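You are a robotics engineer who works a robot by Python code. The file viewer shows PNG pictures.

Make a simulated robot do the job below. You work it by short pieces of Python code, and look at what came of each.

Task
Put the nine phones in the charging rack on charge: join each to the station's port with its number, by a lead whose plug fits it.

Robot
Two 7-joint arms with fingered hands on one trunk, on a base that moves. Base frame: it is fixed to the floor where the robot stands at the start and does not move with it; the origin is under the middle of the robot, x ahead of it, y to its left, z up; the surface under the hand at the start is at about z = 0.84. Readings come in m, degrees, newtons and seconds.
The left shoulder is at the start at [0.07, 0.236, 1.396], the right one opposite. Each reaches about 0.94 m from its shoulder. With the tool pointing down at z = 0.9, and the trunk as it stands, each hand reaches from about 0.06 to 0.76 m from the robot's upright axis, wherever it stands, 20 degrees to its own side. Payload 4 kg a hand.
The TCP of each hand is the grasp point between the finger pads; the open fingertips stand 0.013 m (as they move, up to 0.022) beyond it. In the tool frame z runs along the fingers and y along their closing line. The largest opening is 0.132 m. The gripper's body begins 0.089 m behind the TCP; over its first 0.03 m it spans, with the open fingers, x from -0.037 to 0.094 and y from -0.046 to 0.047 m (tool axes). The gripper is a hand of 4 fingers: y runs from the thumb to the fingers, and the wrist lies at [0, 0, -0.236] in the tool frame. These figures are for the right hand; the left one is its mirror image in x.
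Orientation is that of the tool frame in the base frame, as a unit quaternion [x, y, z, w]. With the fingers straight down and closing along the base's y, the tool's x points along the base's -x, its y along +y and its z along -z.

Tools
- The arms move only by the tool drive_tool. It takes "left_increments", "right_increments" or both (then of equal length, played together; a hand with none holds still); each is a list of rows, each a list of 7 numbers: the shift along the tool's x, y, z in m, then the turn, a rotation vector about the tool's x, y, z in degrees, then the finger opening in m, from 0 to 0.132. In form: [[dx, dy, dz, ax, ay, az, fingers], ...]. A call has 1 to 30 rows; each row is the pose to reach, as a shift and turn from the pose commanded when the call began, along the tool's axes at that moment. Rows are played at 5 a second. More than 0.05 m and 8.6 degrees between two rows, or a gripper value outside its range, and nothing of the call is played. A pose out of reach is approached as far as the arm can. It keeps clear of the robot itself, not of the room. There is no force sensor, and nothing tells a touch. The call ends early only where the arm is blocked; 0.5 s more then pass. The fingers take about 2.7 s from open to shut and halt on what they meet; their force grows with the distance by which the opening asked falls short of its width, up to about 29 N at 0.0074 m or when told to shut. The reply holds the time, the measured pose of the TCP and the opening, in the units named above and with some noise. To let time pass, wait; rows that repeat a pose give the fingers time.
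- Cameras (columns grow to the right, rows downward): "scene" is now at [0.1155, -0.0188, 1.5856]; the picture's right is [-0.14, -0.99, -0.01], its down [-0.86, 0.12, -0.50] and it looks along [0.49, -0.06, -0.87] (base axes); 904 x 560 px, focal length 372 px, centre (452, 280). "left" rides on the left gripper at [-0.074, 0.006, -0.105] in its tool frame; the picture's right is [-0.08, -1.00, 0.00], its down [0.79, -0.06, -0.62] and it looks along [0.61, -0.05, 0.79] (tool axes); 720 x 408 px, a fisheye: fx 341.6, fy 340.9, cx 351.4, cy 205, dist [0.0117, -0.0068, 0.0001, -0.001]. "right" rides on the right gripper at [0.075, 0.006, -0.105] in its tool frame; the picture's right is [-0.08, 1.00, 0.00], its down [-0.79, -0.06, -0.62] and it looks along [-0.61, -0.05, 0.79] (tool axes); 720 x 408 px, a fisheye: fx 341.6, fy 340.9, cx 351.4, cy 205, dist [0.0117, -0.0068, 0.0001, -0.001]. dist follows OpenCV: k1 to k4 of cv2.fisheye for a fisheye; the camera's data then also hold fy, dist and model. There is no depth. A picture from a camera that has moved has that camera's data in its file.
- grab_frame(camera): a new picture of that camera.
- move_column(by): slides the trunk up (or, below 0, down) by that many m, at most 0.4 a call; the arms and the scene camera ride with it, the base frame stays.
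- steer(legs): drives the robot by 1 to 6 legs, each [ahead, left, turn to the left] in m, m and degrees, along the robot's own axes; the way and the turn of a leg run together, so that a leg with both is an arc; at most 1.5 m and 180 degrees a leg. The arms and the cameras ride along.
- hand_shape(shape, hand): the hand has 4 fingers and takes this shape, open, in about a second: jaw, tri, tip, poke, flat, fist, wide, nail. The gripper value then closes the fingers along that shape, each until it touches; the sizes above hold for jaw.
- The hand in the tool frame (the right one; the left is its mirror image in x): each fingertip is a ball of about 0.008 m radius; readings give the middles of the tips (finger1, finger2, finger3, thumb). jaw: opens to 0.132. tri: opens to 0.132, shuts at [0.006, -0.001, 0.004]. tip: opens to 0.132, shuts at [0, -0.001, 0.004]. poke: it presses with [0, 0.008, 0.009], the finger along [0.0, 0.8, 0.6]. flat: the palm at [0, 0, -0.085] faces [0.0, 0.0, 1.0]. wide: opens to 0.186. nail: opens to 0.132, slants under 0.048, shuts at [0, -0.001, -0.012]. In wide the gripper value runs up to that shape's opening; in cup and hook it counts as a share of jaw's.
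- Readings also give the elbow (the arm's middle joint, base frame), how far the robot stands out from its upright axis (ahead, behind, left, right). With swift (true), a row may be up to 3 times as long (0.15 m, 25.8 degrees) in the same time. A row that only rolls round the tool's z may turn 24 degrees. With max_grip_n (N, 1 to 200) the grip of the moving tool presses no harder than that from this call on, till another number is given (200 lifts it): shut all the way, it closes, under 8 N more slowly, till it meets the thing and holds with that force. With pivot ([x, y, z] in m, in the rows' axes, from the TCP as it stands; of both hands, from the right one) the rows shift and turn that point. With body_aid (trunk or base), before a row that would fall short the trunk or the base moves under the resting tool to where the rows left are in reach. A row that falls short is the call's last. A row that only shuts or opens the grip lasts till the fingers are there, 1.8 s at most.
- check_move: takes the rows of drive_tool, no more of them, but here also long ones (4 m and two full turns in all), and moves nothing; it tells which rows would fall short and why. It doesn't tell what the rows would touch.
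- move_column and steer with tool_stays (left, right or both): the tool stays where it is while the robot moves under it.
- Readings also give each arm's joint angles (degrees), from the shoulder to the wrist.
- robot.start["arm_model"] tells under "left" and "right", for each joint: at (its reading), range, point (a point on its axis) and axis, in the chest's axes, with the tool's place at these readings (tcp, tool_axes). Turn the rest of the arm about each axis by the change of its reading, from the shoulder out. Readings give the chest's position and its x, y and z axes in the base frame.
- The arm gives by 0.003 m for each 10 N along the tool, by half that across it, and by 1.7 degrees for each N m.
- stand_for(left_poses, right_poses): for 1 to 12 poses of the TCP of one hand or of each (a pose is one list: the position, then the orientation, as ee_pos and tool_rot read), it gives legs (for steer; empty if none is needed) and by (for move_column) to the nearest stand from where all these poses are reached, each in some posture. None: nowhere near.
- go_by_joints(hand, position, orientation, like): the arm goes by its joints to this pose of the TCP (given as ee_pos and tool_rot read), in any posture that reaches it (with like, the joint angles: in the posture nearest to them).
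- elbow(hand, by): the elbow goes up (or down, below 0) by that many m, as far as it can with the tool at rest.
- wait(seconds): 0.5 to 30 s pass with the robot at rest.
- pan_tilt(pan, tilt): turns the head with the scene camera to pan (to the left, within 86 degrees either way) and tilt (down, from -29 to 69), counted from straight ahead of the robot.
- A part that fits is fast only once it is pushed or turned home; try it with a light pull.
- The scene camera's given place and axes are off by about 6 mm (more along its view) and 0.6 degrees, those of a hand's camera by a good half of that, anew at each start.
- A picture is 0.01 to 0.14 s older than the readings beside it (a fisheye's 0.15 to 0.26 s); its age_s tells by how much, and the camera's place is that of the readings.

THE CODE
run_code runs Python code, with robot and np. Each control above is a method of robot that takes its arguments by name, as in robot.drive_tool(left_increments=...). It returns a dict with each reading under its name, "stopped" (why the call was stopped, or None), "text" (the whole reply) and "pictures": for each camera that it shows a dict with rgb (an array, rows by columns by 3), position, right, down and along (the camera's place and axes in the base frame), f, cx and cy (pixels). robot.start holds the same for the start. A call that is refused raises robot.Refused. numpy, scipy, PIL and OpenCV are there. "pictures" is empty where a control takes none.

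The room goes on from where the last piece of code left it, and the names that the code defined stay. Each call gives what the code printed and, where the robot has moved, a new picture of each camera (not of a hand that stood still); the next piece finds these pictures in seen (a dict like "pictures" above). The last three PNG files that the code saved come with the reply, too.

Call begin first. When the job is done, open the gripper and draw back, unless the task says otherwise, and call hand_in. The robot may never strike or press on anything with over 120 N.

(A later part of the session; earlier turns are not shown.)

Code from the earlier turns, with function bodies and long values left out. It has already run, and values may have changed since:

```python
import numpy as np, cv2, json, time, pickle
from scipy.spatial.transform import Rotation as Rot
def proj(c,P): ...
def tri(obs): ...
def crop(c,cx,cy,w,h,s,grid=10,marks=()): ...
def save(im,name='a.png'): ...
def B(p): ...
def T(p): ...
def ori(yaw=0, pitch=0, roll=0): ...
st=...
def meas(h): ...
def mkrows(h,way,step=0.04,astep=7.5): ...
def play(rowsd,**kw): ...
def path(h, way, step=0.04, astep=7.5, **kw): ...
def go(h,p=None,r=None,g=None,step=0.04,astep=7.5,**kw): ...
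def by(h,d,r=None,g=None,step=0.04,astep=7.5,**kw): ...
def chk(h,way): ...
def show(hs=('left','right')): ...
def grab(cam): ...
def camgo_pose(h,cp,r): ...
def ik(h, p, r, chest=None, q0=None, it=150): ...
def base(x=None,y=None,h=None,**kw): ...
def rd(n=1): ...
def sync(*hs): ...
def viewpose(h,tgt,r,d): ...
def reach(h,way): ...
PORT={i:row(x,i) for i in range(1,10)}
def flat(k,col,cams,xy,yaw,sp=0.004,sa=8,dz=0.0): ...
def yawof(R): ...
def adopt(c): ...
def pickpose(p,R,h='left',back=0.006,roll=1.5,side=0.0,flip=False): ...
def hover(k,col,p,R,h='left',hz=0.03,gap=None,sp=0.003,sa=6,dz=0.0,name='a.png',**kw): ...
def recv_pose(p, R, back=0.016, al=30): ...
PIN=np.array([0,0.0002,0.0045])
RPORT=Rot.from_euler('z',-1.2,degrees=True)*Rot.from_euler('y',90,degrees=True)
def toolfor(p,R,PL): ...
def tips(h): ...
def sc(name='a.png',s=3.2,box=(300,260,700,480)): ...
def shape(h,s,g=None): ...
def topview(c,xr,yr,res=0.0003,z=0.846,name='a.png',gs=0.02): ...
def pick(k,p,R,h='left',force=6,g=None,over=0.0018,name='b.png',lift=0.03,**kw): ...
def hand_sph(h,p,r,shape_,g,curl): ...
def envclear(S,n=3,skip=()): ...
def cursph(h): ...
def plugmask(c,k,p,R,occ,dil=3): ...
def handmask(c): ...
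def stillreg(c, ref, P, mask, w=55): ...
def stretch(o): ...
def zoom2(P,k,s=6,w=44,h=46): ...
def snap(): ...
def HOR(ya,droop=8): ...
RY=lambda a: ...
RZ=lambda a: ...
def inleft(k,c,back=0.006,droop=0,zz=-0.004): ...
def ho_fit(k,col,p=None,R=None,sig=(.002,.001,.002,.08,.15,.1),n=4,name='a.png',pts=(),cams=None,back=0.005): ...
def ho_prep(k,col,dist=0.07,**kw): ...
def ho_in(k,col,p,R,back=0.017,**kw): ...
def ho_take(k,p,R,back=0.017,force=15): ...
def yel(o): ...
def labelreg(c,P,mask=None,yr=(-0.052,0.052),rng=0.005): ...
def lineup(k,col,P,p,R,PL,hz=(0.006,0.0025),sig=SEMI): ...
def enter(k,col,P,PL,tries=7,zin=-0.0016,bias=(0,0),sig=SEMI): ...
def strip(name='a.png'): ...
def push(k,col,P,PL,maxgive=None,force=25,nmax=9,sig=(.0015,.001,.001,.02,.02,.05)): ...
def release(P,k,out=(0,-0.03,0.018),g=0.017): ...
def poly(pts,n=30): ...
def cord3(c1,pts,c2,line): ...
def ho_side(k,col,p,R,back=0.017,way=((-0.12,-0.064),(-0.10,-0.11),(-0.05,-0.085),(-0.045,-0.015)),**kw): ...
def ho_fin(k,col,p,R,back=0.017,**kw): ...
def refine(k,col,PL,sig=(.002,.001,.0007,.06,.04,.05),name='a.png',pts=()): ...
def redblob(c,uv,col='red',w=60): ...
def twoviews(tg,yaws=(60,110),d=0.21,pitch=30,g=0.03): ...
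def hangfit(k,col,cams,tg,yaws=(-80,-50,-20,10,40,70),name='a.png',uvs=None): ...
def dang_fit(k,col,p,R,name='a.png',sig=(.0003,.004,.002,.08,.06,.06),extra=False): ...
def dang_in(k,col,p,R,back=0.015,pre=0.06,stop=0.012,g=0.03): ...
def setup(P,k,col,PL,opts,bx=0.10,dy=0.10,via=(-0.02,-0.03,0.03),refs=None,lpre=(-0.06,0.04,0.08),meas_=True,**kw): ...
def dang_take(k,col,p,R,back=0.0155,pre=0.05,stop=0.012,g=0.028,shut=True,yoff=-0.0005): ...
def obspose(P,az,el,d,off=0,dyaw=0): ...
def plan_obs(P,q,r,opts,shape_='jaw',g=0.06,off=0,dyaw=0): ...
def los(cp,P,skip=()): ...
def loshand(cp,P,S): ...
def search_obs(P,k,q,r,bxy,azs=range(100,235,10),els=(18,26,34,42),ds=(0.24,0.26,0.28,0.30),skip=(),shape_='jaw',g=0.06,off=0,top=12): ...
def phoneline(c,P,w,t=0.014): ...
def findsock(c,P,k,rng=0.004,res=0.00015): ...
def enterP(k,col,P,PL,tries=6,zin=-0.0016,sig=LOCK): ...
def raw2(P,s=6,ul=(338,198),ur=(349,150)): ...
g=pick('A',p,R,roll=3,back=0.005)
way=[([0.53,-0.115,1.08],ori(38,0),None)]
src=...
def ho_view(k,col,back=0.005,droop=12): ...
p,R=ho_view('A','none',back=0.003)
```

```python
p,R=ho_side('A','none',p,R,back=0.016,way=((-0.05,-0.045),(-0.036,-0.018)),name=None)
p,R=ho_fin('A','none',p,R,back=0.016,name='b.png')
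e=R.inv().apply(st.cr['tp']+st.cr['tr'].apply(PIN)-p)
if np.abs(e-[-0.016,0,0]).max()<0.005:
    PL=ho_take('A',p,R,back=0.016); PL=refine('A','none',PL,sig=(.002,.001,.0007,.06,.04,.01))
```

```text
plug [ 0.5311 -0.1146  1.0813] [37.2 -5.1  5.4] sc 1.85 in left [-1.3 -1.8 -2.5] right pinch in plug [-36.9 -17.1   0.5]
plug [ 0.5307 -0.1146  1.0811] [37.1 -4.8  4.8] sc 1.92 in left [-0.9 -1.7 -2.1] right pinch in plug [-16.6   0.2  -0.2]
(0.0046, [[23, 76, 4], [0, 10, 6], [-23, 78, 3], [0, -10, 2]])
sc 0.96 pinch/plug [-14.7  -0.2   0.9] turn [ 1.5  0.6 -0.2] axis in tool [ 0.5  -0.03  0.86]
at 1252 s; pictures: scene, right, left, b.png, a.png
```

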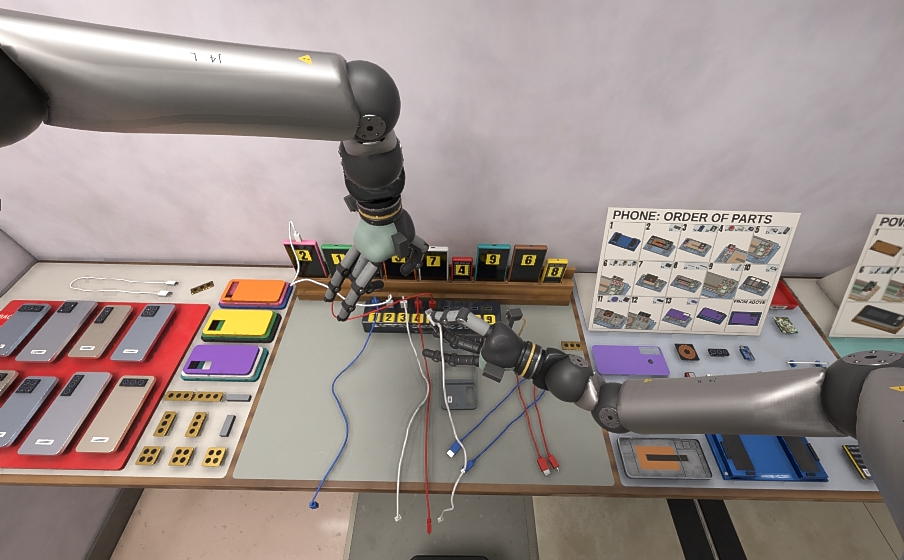

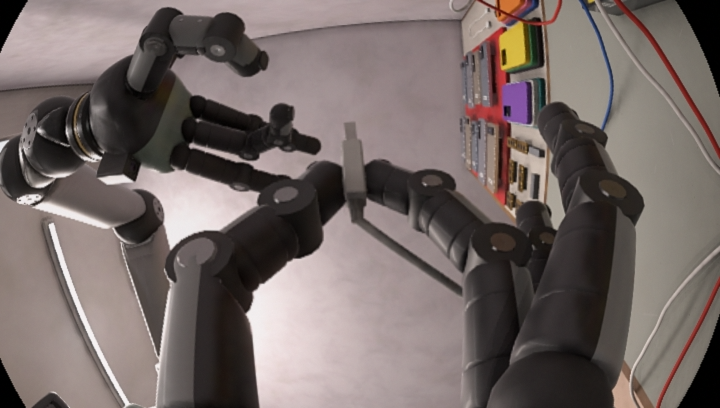

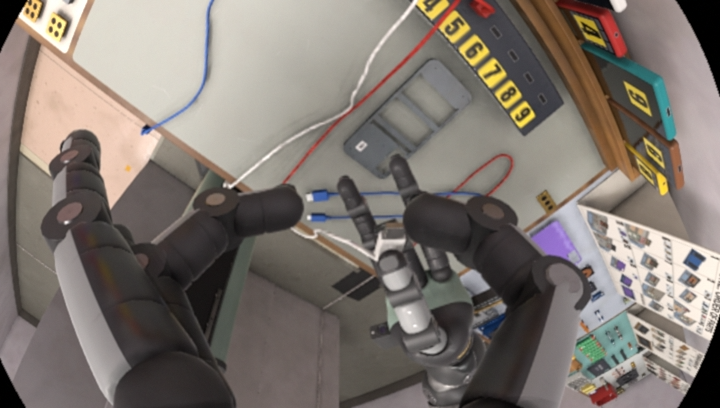

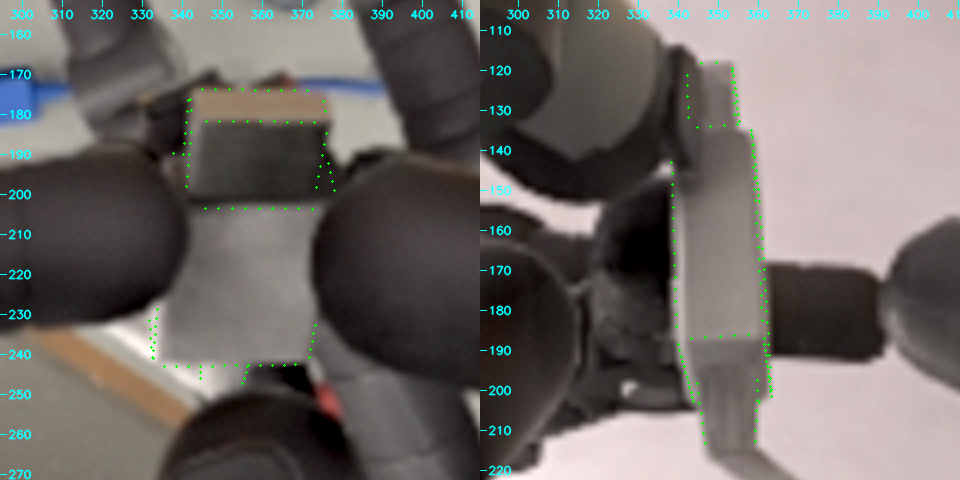

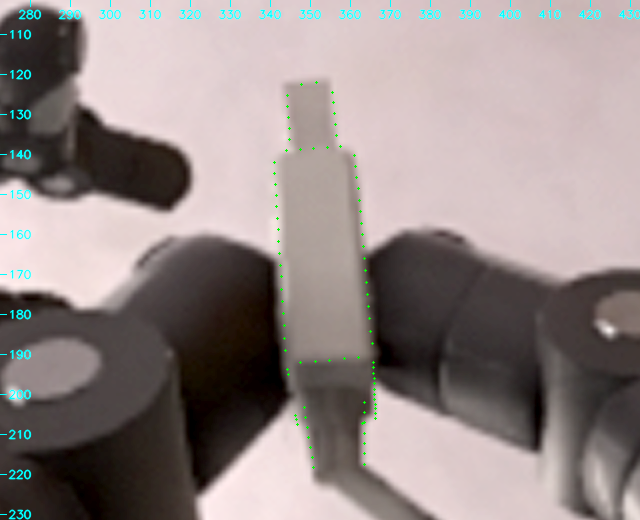

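```python
P=PORT[6]; st.Rt=Rot.from_euler('y',-0.5,degrees=True)*RPORT
sync('left'); by('left',[-0.08,0.06,0.03]); shape('left','jaw',0.06)
q,r=toolfor(P+[0,0,0.025],st.Rt,PL); sync('right'); way=[([0.58,P[1]-0.0,1.05],r,None)]
print(chk('right',way)[:30]); path('right',way,step=0.02,astep=6)
p,R,PL=setup(P,'A','none',PL,[(140,33,0.27),(140,33,0.28)],refs=[PORT[6],PORT[7]],via=(-0.02,-0.02,0.04))
```

```text
every row is in reach
right fi
right clear [(2, 'station'), (3, 'ph4'), (8, 'rack')]
(140, 33, 0.27) [ 0.597 -0.061  0.972] hands 23 [(65, 'plug3')] ik (0.0, 33)
(140, 33, 0.28) [ 0.59  -0.055  0.977] hands 33 [(74, 'plug2')] ik (0.0, 32)
[ 0.0962 -0.0433 -0.5   ]
l 0.77 [ 2.6 -2.3] r 0.82 [-0.3  2.1]  | sc 1.82 tip [ 2.2  0.7 19.4] rot [ 0.7 -1.5 -1.4] pinch/plug [-14.8   0.6   0.7] give [ 0.9 -0.3 -0.5]
at 1277 s; pictures: scene, right, left, a.png
```

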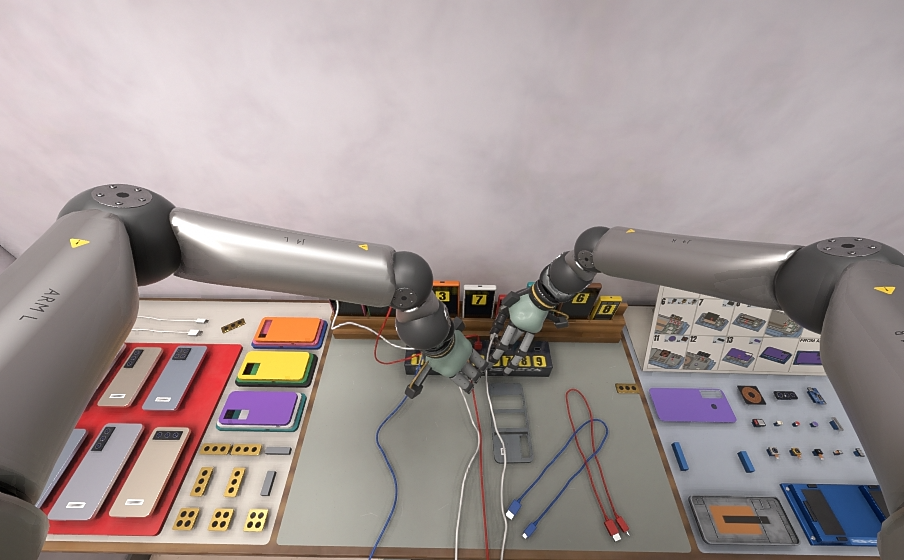

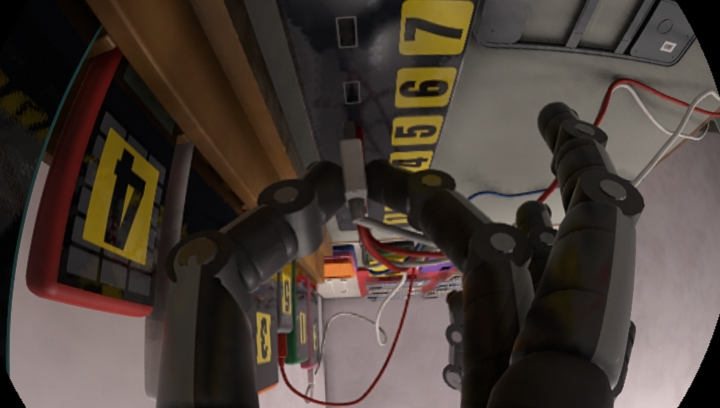

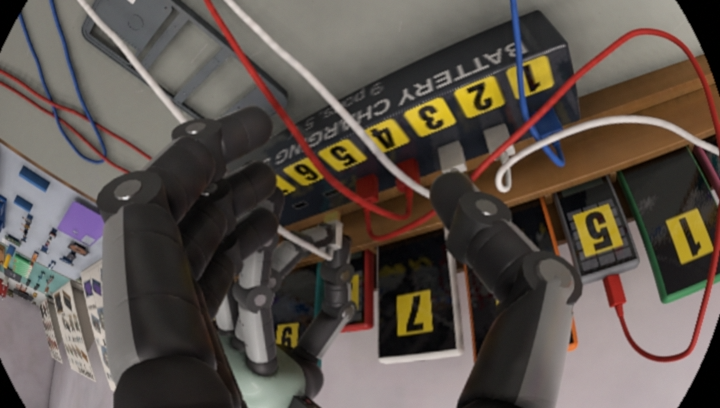

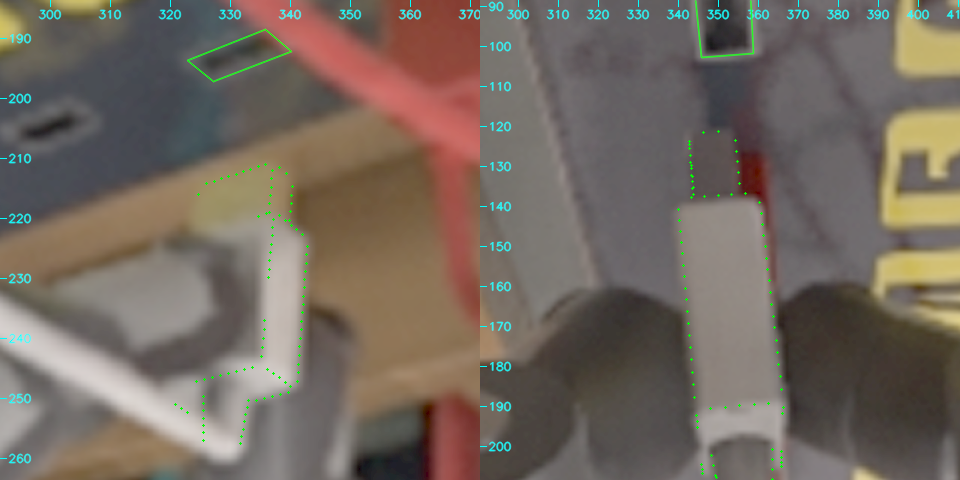

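```python
p,R,PL=lineup('A','none',P,p,R,PL)
ok,PL=enter('A','none',P,PL); print(ok); strip('b.png')
if ok: PL=push('A','none',P,PL,maxgive=0.008); strip('a.png')
```

```text
du [0.  0.1] l 0.99 [ 2.7 -2.4] r 0.90 [-0.1  2.6]  | sc 1.81 tip [ 0.3 -1.6  5.3] rot [-2.8 -0.2 -0.3] pinch/plug [-14.8   0.2   0.8] give [ 0.2 -0.2 -0.3]
du [-0.1  0.2] l 0.98 [ 2.7 -2.2] r 0.88 [-0.3  2.9]  | sc 1.88 tip [0.4 0.4 2.4] rot [ 0.1  0.3 -0.3] pinch/plug [-14.8   0.2   0.8] give [ 0.8 -0.3 -0.9]
   down [-0.3 -0.3 -4.4] du [-0.   0.2] l 0.98 [ 2.7 -2.4] r 0.85 [1.1 3.4]  | sc 1.99 tip [ 0.   0.3 -0.7] rot [-0.5 -0.5 -0.7] pinch/plug [-14.7   0.3   0.7] give [-0.7 -0.6  0.1]
   press [-0.  -0.2 -1.6] du [0.1 0.2] l 0.97 [ 2.7 -2.3] r 0.85 [0.3 3. ]  | sc 2.04 tip [ 0.   0.7 -1. ] rot [ 1.  -0.8 -0.7] pinch/plug [-14.    0.6   0.7] give [ 0.3 -1.8  1.3]
   press [-0.  -0.3 -1.6] du [0.3 0.1] l 0.97 [ 2.8 -2.4] r 0.84 [0.3 3.1]  | sc 1.99 tip [-0.   0.9 -0.9] rot [ 2.2 -0.4 -0.7] pinch/plug [-13.6   0.9   0.7] give [ 0.6 -1.5  2.5]
du [-0.1 -0.1] l 0.98 [ 2.6 -2.5] r 0.87 [-0.  2.]  | sc 1.90 tip [0.1 1.1 2.1] rot [ 0.6 -0.7 -0.5] pinch/plug [-14.7   0.5   0.7] give [ 0.7  1.1 -0.4]
  lifted
   down [-0.1 -0.9 -4.1] du [-0.   0.2] l 0.98 [ 2.7 -2.4] r 0.85 [0.9 2.5]  | sc 1.96 tip [-0.   0.7 -0.7] rot [ 2.2 -0.3 -0.6] pinch/plug [-14.1   0.4   0.8] give [-0.1  0.4  0.1]
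   press [ 0.  -0.4 -1.6] du [0.1 0.1] l 0.98 [ 2.6 -2.5] r 0.87 [-0.3  3.5]  | sc 1.94 tip [ 0.1 -0.  -1.2] rot [ 2.5 -0.1 -0.8] pinch/plug [-14.4   0.    0.8] give [ 1.2 -0.6  1.6]
   press [-0.1  0.  -1.6] du [0.  0.2] l 0.98 [ 2.6 -2.3] r 0.87 [0.9 3.7]  | sc 1.88 tip [-0.1 -0.1 -2.6] rot [ 0.9 -0.5 -0.7] pinch/plug [-14.7  -0.3   0.8] give [ 0.1 -0.8  1.6]
True
du [0.  0.2] l 0.97 [ 2.6 -2.3] r 0.85 [-1.   2.1]  | sc 1.79 tip [ 0.1 -0.5 -3.3] rot [-0.1 -1.2 -0.8] pinch/plug [-13.8   0.4   1.2] give [1.7 0.6 2.5]
du [0.2 0.2] l 0.97 [ 2.6 -2.4] r 0.83 [0.3 2.8]  | sc 1.80 tip [-0.2 -0.5 -4.2] rot [-0.1 -0.7 -1.3] pinch/plug [-13.2   1.1   1.2] give [0.6 1.1 2.2]
du [0.2 0.2] l 0.96 [ 2.8 -2.5] r 0.85 [-0.7  3.8]  | sc 1.78 tip [-0.2 -0.5 -5.1] rot [-0.1 -0.1 -1.3] pinch/plug [-13.5   0.2   1.4] give [1.5 0.2 4.3]
du [0.2 0.2] l 0.96 [ 2.7 -2.4] r 0.83 [0.5 1.9]  | sc 1.72 tip [-0.4 -0.7 -4.4] rot [ 2.   0.3 -1.2] pinch/plug [-12.5   1.1   1.4] give [-0.3 -0.2  6.6]
du [0.2 0.1] l 0.97 [ 2.6 -2.5] r 0.81 [-0.4  4.3]  | sc 1.46 tip [-0.9 -3.9 -7.9] rot [-6.2  0.7 -1.1] pinch/plug [-12.4   1.    1.5] give [ 0.9 -0.4  3.6]
du [0.2 0.1] l 0.97 [ 2.8 -2.5] r 0.80 [-0.4  4.4]  | sc 1.43 tip [-1.  -4.9 -7.8] rot [-8.4  1.1 -0.8] pinch/plug [-12.2   1.5   1.5] give [ 1.  -0.   5.2]
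du [0.5 0.3] l 0.95 [ 2.6 -2.4] r 0.73 [-0.5  4.3]  | sc 1.37 tip [-0.7 -3.6 -8.6] rot [-6.7  0.3 -1.2] pinch/plug [-11.7   2.    1.6] give [1.8 0.4 6.3]
du [0.7 0.2] l 0.96 [ 2.6 -2.4] r 0.79 [-0.4  3.4]  | sc 1.41 tip [-0.6 -3.8 -8.3] rot [-7.1  0.3 -1.1] pinch/plug [-11.5   2.1   1.7] give [1.9 0.6 7.9]
at 1295 s; pictures: scene, right, b.png, a.png
```

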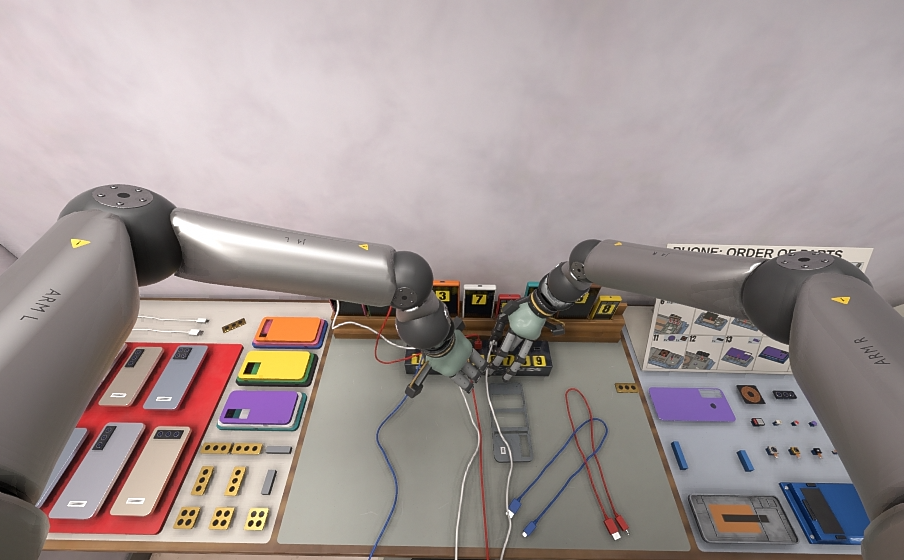

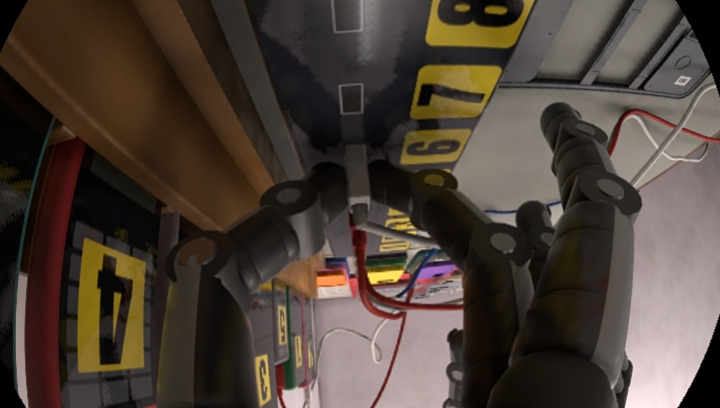

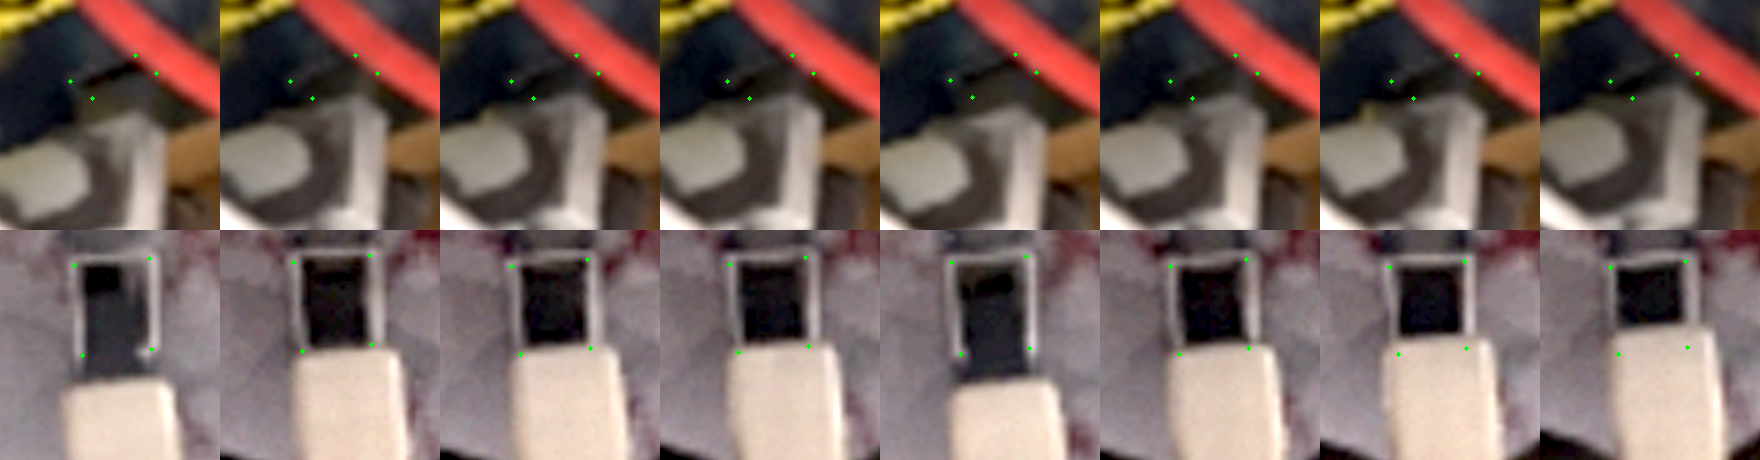

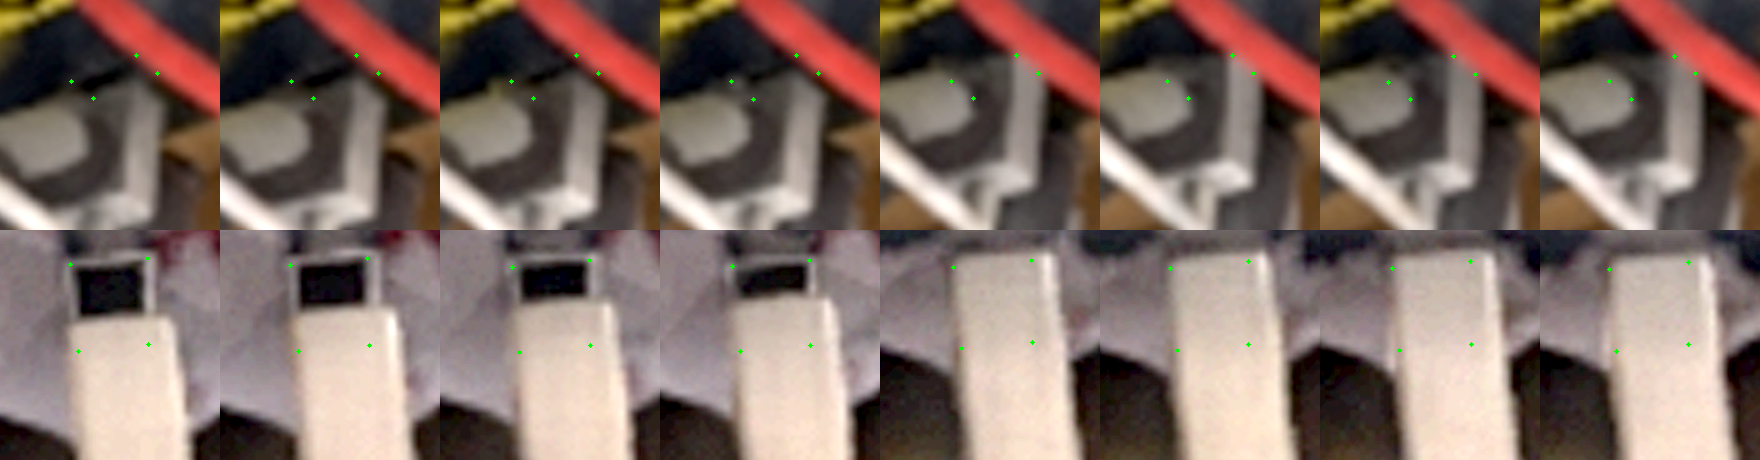

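```python
release(P,'A',g=0.015); st.port.add(6)
sync(); by('right',[-0.025,-0.05,0.08],step=0.02); by('left',[-0.05,0.03,0.08],step=0.02)
go('right',[0.50,-0.25,1.10],ori(80,30),step=0.03); go('left',[0.48,0.15,1.12],ori(100,0),step=0.03)
print(base(-0.05,0.05,0,tool_stays='both')); print(base(-0.19,0.14,0)); show()
c=sc('a.png',s=4,box=(380,200,680,480))
```

```text
[-0.0476  0.0487 -0.7   ]
[-0.1914  0.1408 -0.4   ]
left T [0.3361 0.2377 1.1187] err mm [0. 0. 0.] deg [0. 0. 0.] gap 0.0602 J [109.1, 22.9, -114.6, 100.3, -70.2, 14.0, -3.2] elb [0.2  0.48 1.52]
right T [ 0.3535 -0.1602  1.1014] err mm [0. 0. 0.] deg [0. 0. 0.] gap 0.015 J [98.0, 64.2, -108.6, 95.8, -57.3, 24.4, -44.0] elb [ 0.05 -0.4   1.44]
at 1312 s; pictures: scene, right, left, b.png, a.png
```

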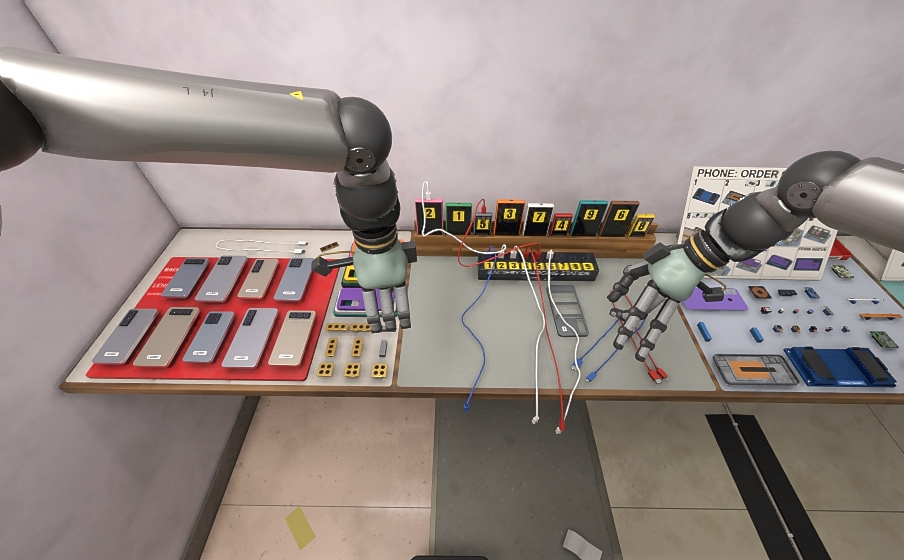

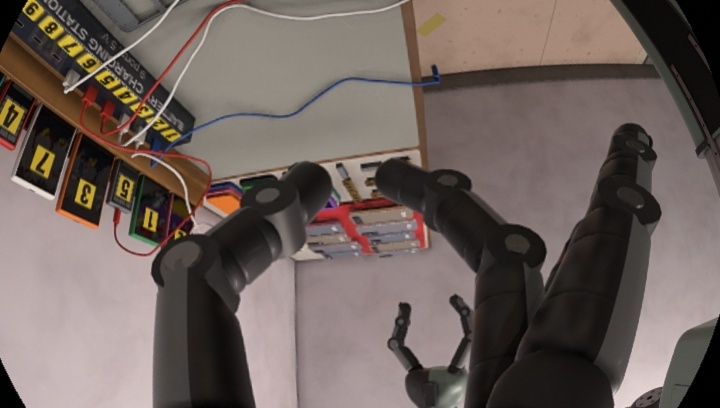

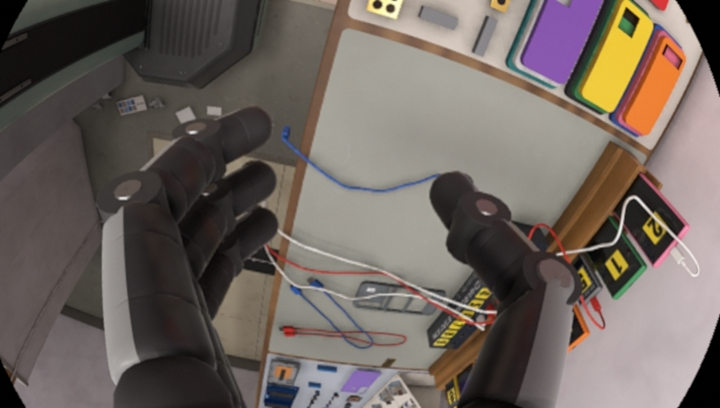

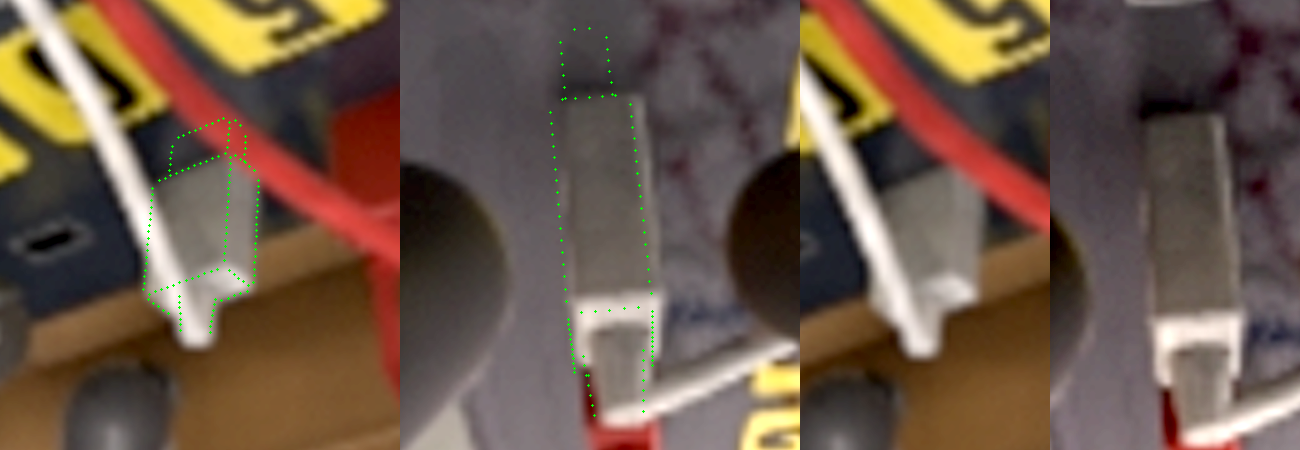

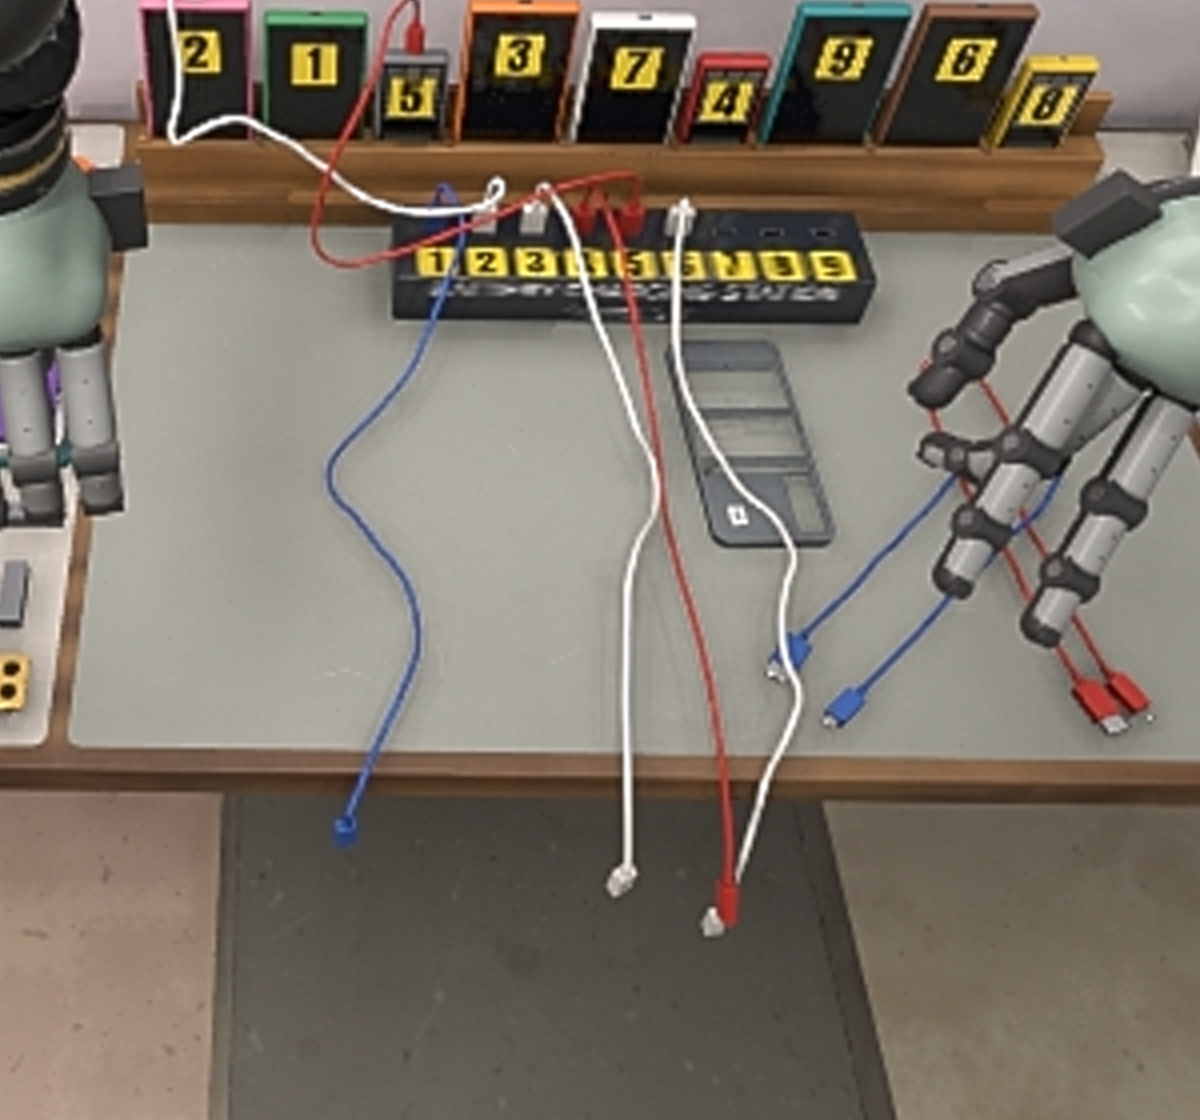

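```python
cs=grab('scene'); cr=grab('right'); cl=grab('left')
tg,e=tri([(cs,(466,407.5)),(cr,(435.5,72)),(cl,(287,133))]); print(tg,e)
sync('left'); go('left',[0.40,0.36,1.15],step=0.03)
for yw in (90,30):
    r=ori(yw,22); p=viewpose('right',tg,r,0.22); print(yw,p,envclear(hand_sph('right',p,r,'tip',0.03,None),1),ik('right',p,r,it=60))
cams=twoviews(tg,yaws=(90,30),d=0.22,pitch=22)
```

```text
[0.2859 0.1005 0.8152] [[1.0, 1.8], [-1.8, 1.9], [0.4, -0.2]]
90 [0.2815 0.0188 0.8554] [(6, 'table')] (array([  68.,   39., -109.,   92.,  -40.,   -3.,  -44.]), 0.0, 38)
30 [0.2129 0.0634 0.8554] [(83, 'table')] (array([  56.,   37., -107.,  112.,  -36.,  -49.,   19.]), 0.0, 32)
at 1321 s; pictures: scene, right, left, a.png
```

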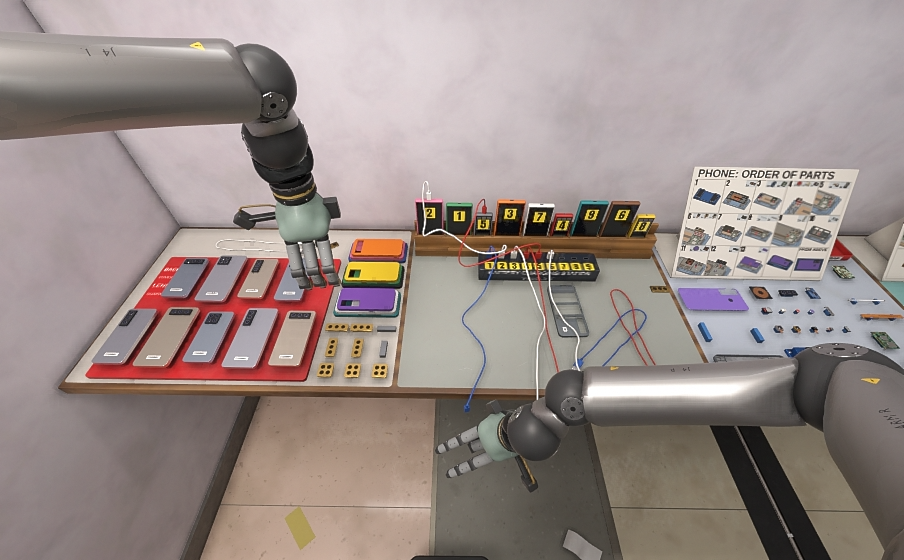

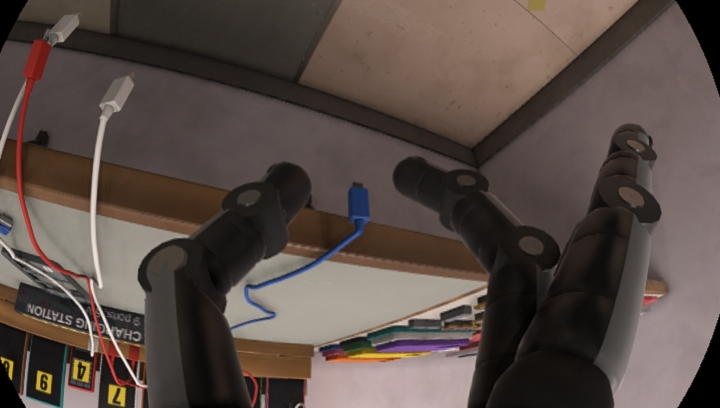

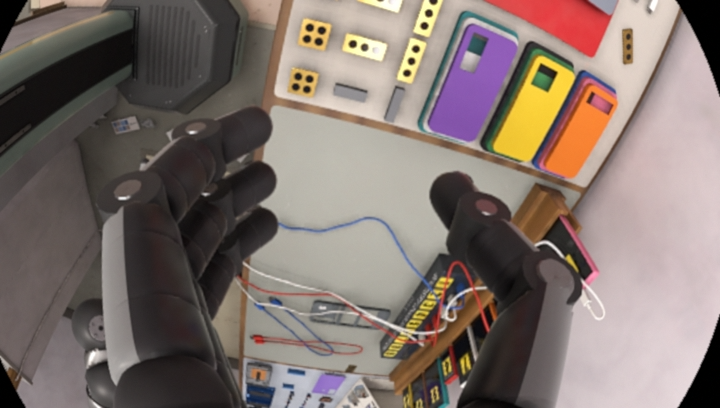

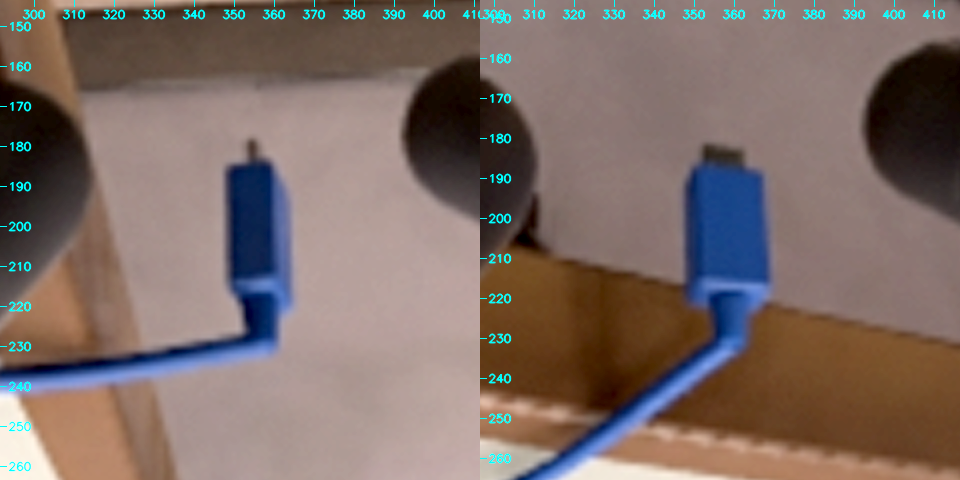

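```python
sync(); path('right',[([0.20,0.0,0.98],None,None),([0.33,-0.22,1.10],ori(70,30),None)],step=0.03)
way=[([0.40,0.15,1.05],ori(30,0),0.03),([0.38,0.08,0.93],ori(-15,0),0.03)]; print(chk('left',way)[:30])
path('left',way[:1]); shape('left','nail',0.03); path('left',way[1:])
c=look('left',2); topview(c,(0.27,0.47),(0.0,0.18),res=0.00025,z=0.844,gs=0.01)
```

```text
every row is in reach
left fin
at 1333 s; pictures: scene, right, left, a.png
```

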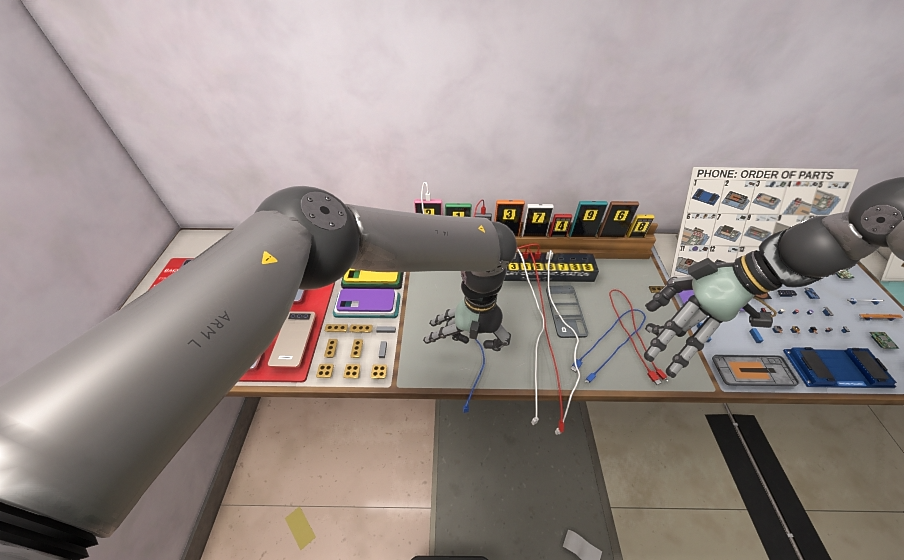

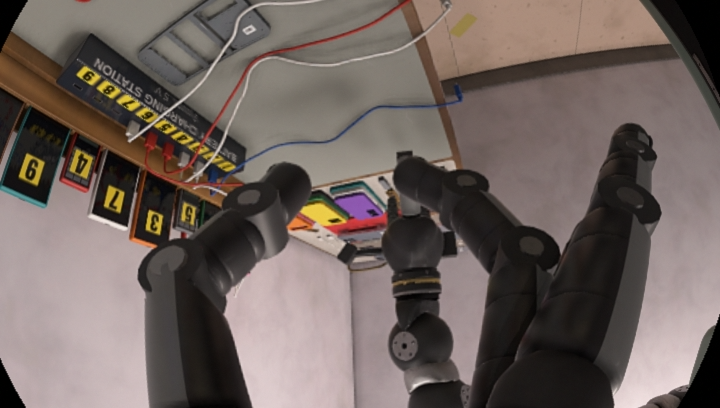

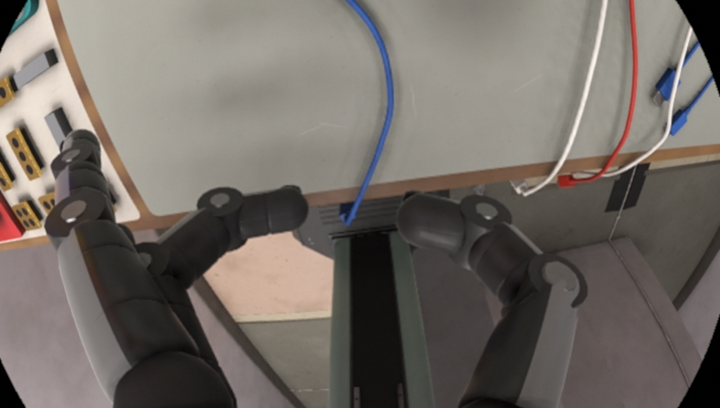

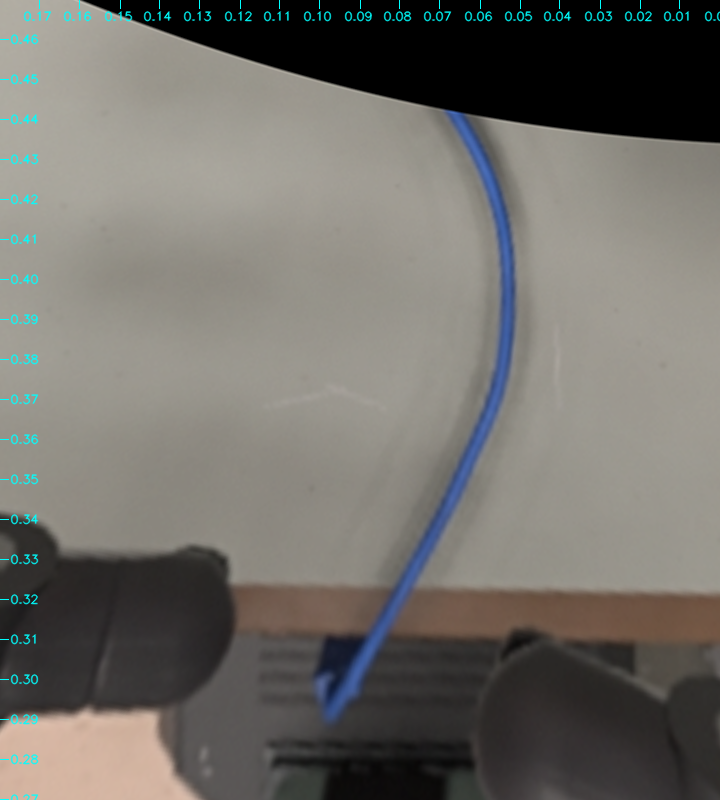

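```python
r=ori(-25,0,3); q=np.array([0.35,0.0648,0])-T(r.apply([0,-0.001,0]))*[1,1,0]
adopt(c); go('left',q+[0,0,0.852],r,0.016,step=0.015); adopt(look('left')); go('left',q+[0,0,0.8385],r,step=0.004); rd(); print(T(meas('left')[0]))
go('left',g=0.0,max_grip_n=5); rd(); print(tips('left'))
by('left',[0,0,0.03],step=0.008); by('left',[0.01,0,0.035],step=0.008); print(tips('left'))
cr=look('right',2); u=proj(cr,[0.33,0.08,0.89]); save(crop(cr,u[0],u[1],160,130,5,0),'a.png')
```

```text
[0.3512 0.0647 0.8414]
(0.0, [[-23, 91, -3], [0, 5, -10], [23, 94, -5], [0, -10, -12]])
(0.0, [[-22, 83, 2], [0, 5, -10], [22, 86, 1], [0, -10, -12]])
at 1343 s; pictures: scene, left, a.png
```

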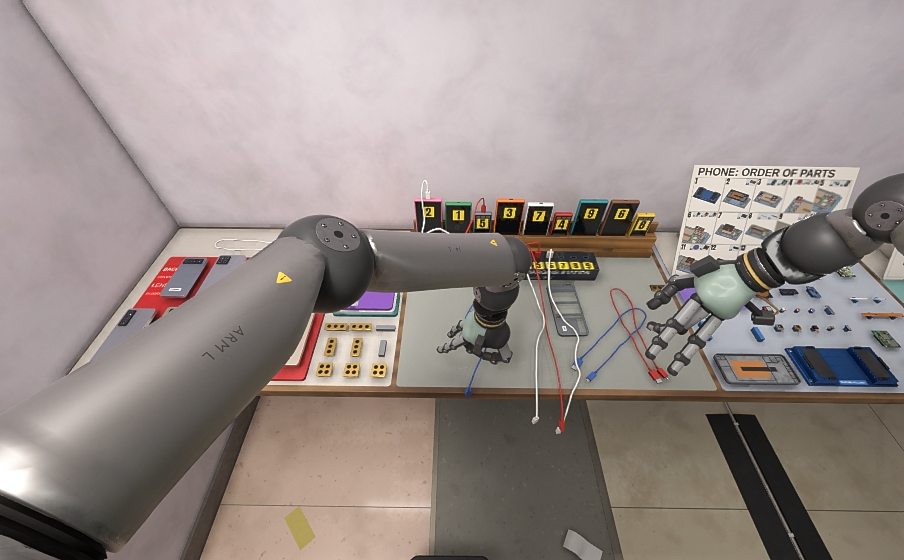

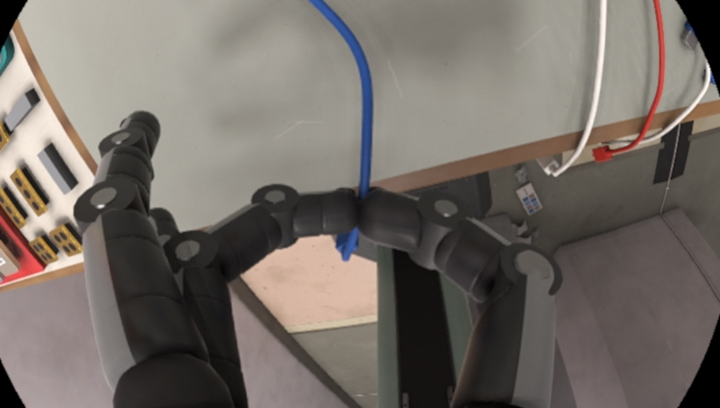

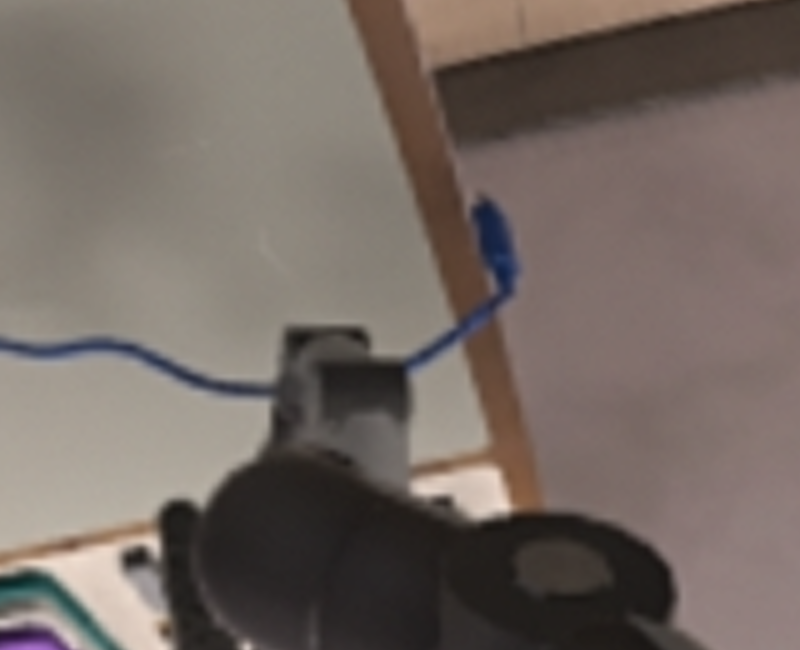

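```python
sync('left')
path('left',[([0.36,0.07,0.94],None,None),([0.42,0.11,0.94],None,None),([0.43,0.115,0.905],None,None)],step=0.01)
path('left',[([0.455,0.122,0.875],None,None),([0.485,0.13,0.848],None,None)],step=0.006)
go('left',g=0.025); by('left',[0,0,0.06],step=0.012)
r=ori(0,10); go('left',camgo_pose('left',[0.47,0.14,1.06],r),r,0.08)
c=look('left',2); topview(c,(0.32,0.54),(0.03,0.25),res=0.0003,z=0.846)
```

```text
OFF left [-0.0428 -0.0117  0.0421] 0.18757084834097057
 , tilt: [0.1, 47.9]
at 1354 s; pictures: scene, left, a.png
```

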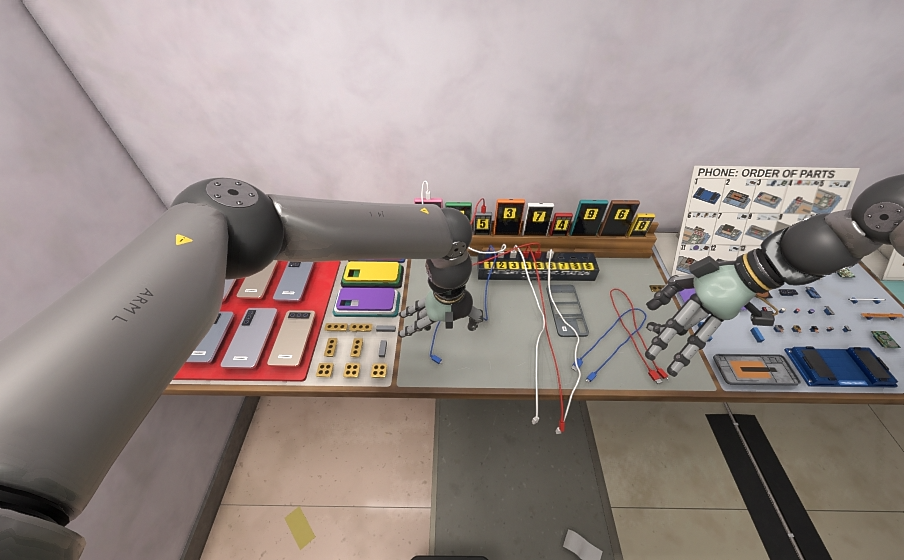

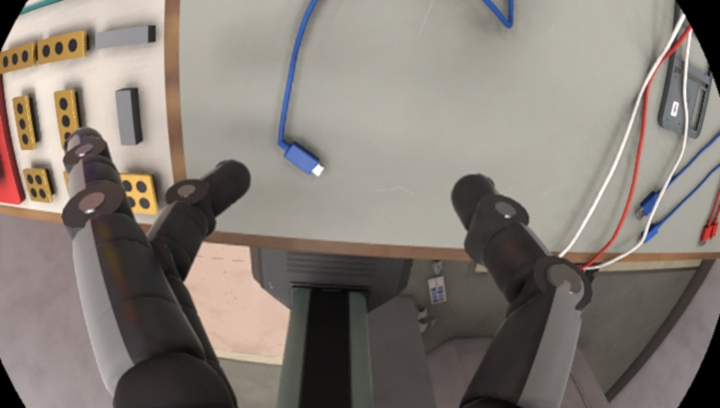

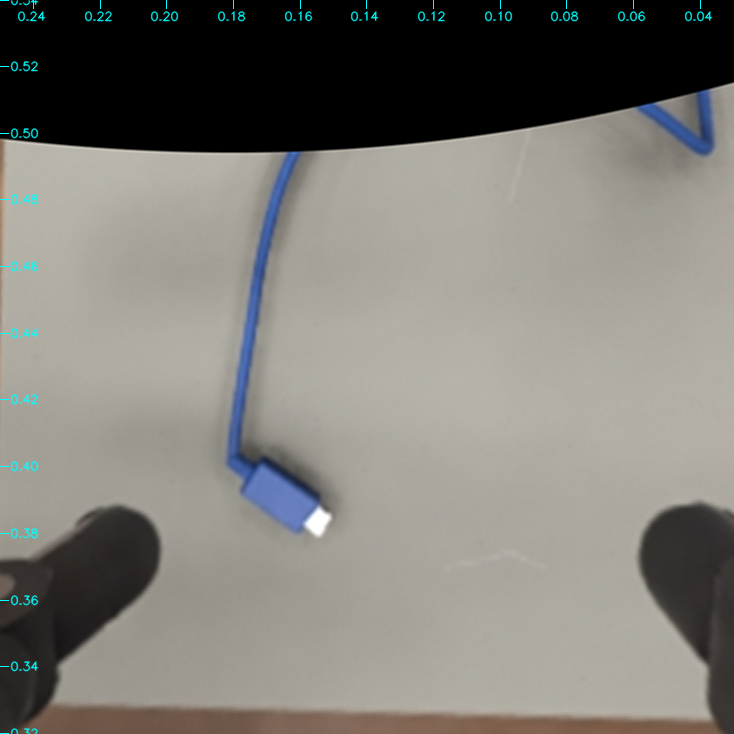

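```python
src='''
def path(h,way,step=0.04,astep=7.5,check=True,**kw):
    p0=T(st.cmd[h][0])
    if check and any(w[0] is not None and np.linalg.norm(np.asarray(w[0])-p0)>0.025 for w in way):
        ww=[]; p,r=p0,st.cmd[h][1]
        for a,b,g in way: p=p if a is None else np.asarray(a,float); r=r if b is None else b; ww.append((p,r))
        t=chk(h,ww)
        if not t.startswith('every row'): raise RuntimeError(t[:500])
    return play({h:mkrows(h,[(None if p is None else B(p),r,g) for p,r,g in way],step,astep)},**kw)
'''
exec(src); open('lib22.py','a').write(src)
show('left'); p,R,s=flat('M','blue',[c],(0.391,0.166),237); print(p,yawof(R),s)
print(base(-0.08,0.12,0,tool_stays='both')); sync()
q,r=pickpose(p,R,roll=3); print(ik('left',q+[0,0,0.84],r,q0=[75,20,-115,95,-59,-15,120]))
path('left',[([0.40,0.16,0.97],ori(110,0),0.022),(q+[0,0,0.94],r,0.02)])
p,R=hover('M','blue',p,R,roll=3,back=0.004,gap=0.020)
g=pick('M',p,R,roll=3,back=0.004); print(g)
```

```text
left T [0.415  0.136  0.9449] err mm [-0.4  2.   1.2] deg [-0.3  0.1  0. ] gap 0.0798 J [85.3, 2.6, -116.1, 67.7, -59.9, -4.0, -111.8] elb [0.23 0.36 1.38]
[0.3855 0.1575 0.8455] -125.27978878875105 1.5706005967029952
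[-0.0834  0.1163 -0.2   ]
(array([  70.,   14., -112.,   83.,  -59.,  -18.,  123.]), 0.0, 25)
Traceback (most recent call last):
  File "code185", line 15, in <module>
    path('left',[([0.40,0.16,0.97],ori(110,0),0.022),(q+[0,0,0.94],r,0.02)])
    ~~~~^^^^^^^^^^^^^^^^^^^^^^^^^^^^^^^^^^^^^^^^^^^^^^^^^^^^^^^^^^^^^^^^^^^^
RuntimeError: left hand would fall short: row 2 (row 2: joint 3, 7 at its end (1 is at the shoulder); short by 0.005 m and 34.0 degrees; another posture of the arm reaches the last pose; with body_aid the robot looks for a place from which the rows are in reach)
left fingertips at the last pose, as now bent (base frame): [[0.465, -0.053, 0.956], [0.451, 0.002, 0.938], [0.501, -0.025, 0.955], [0.392, 0.079, 0.933]]
at 1357 s; pictures: scene, left
```

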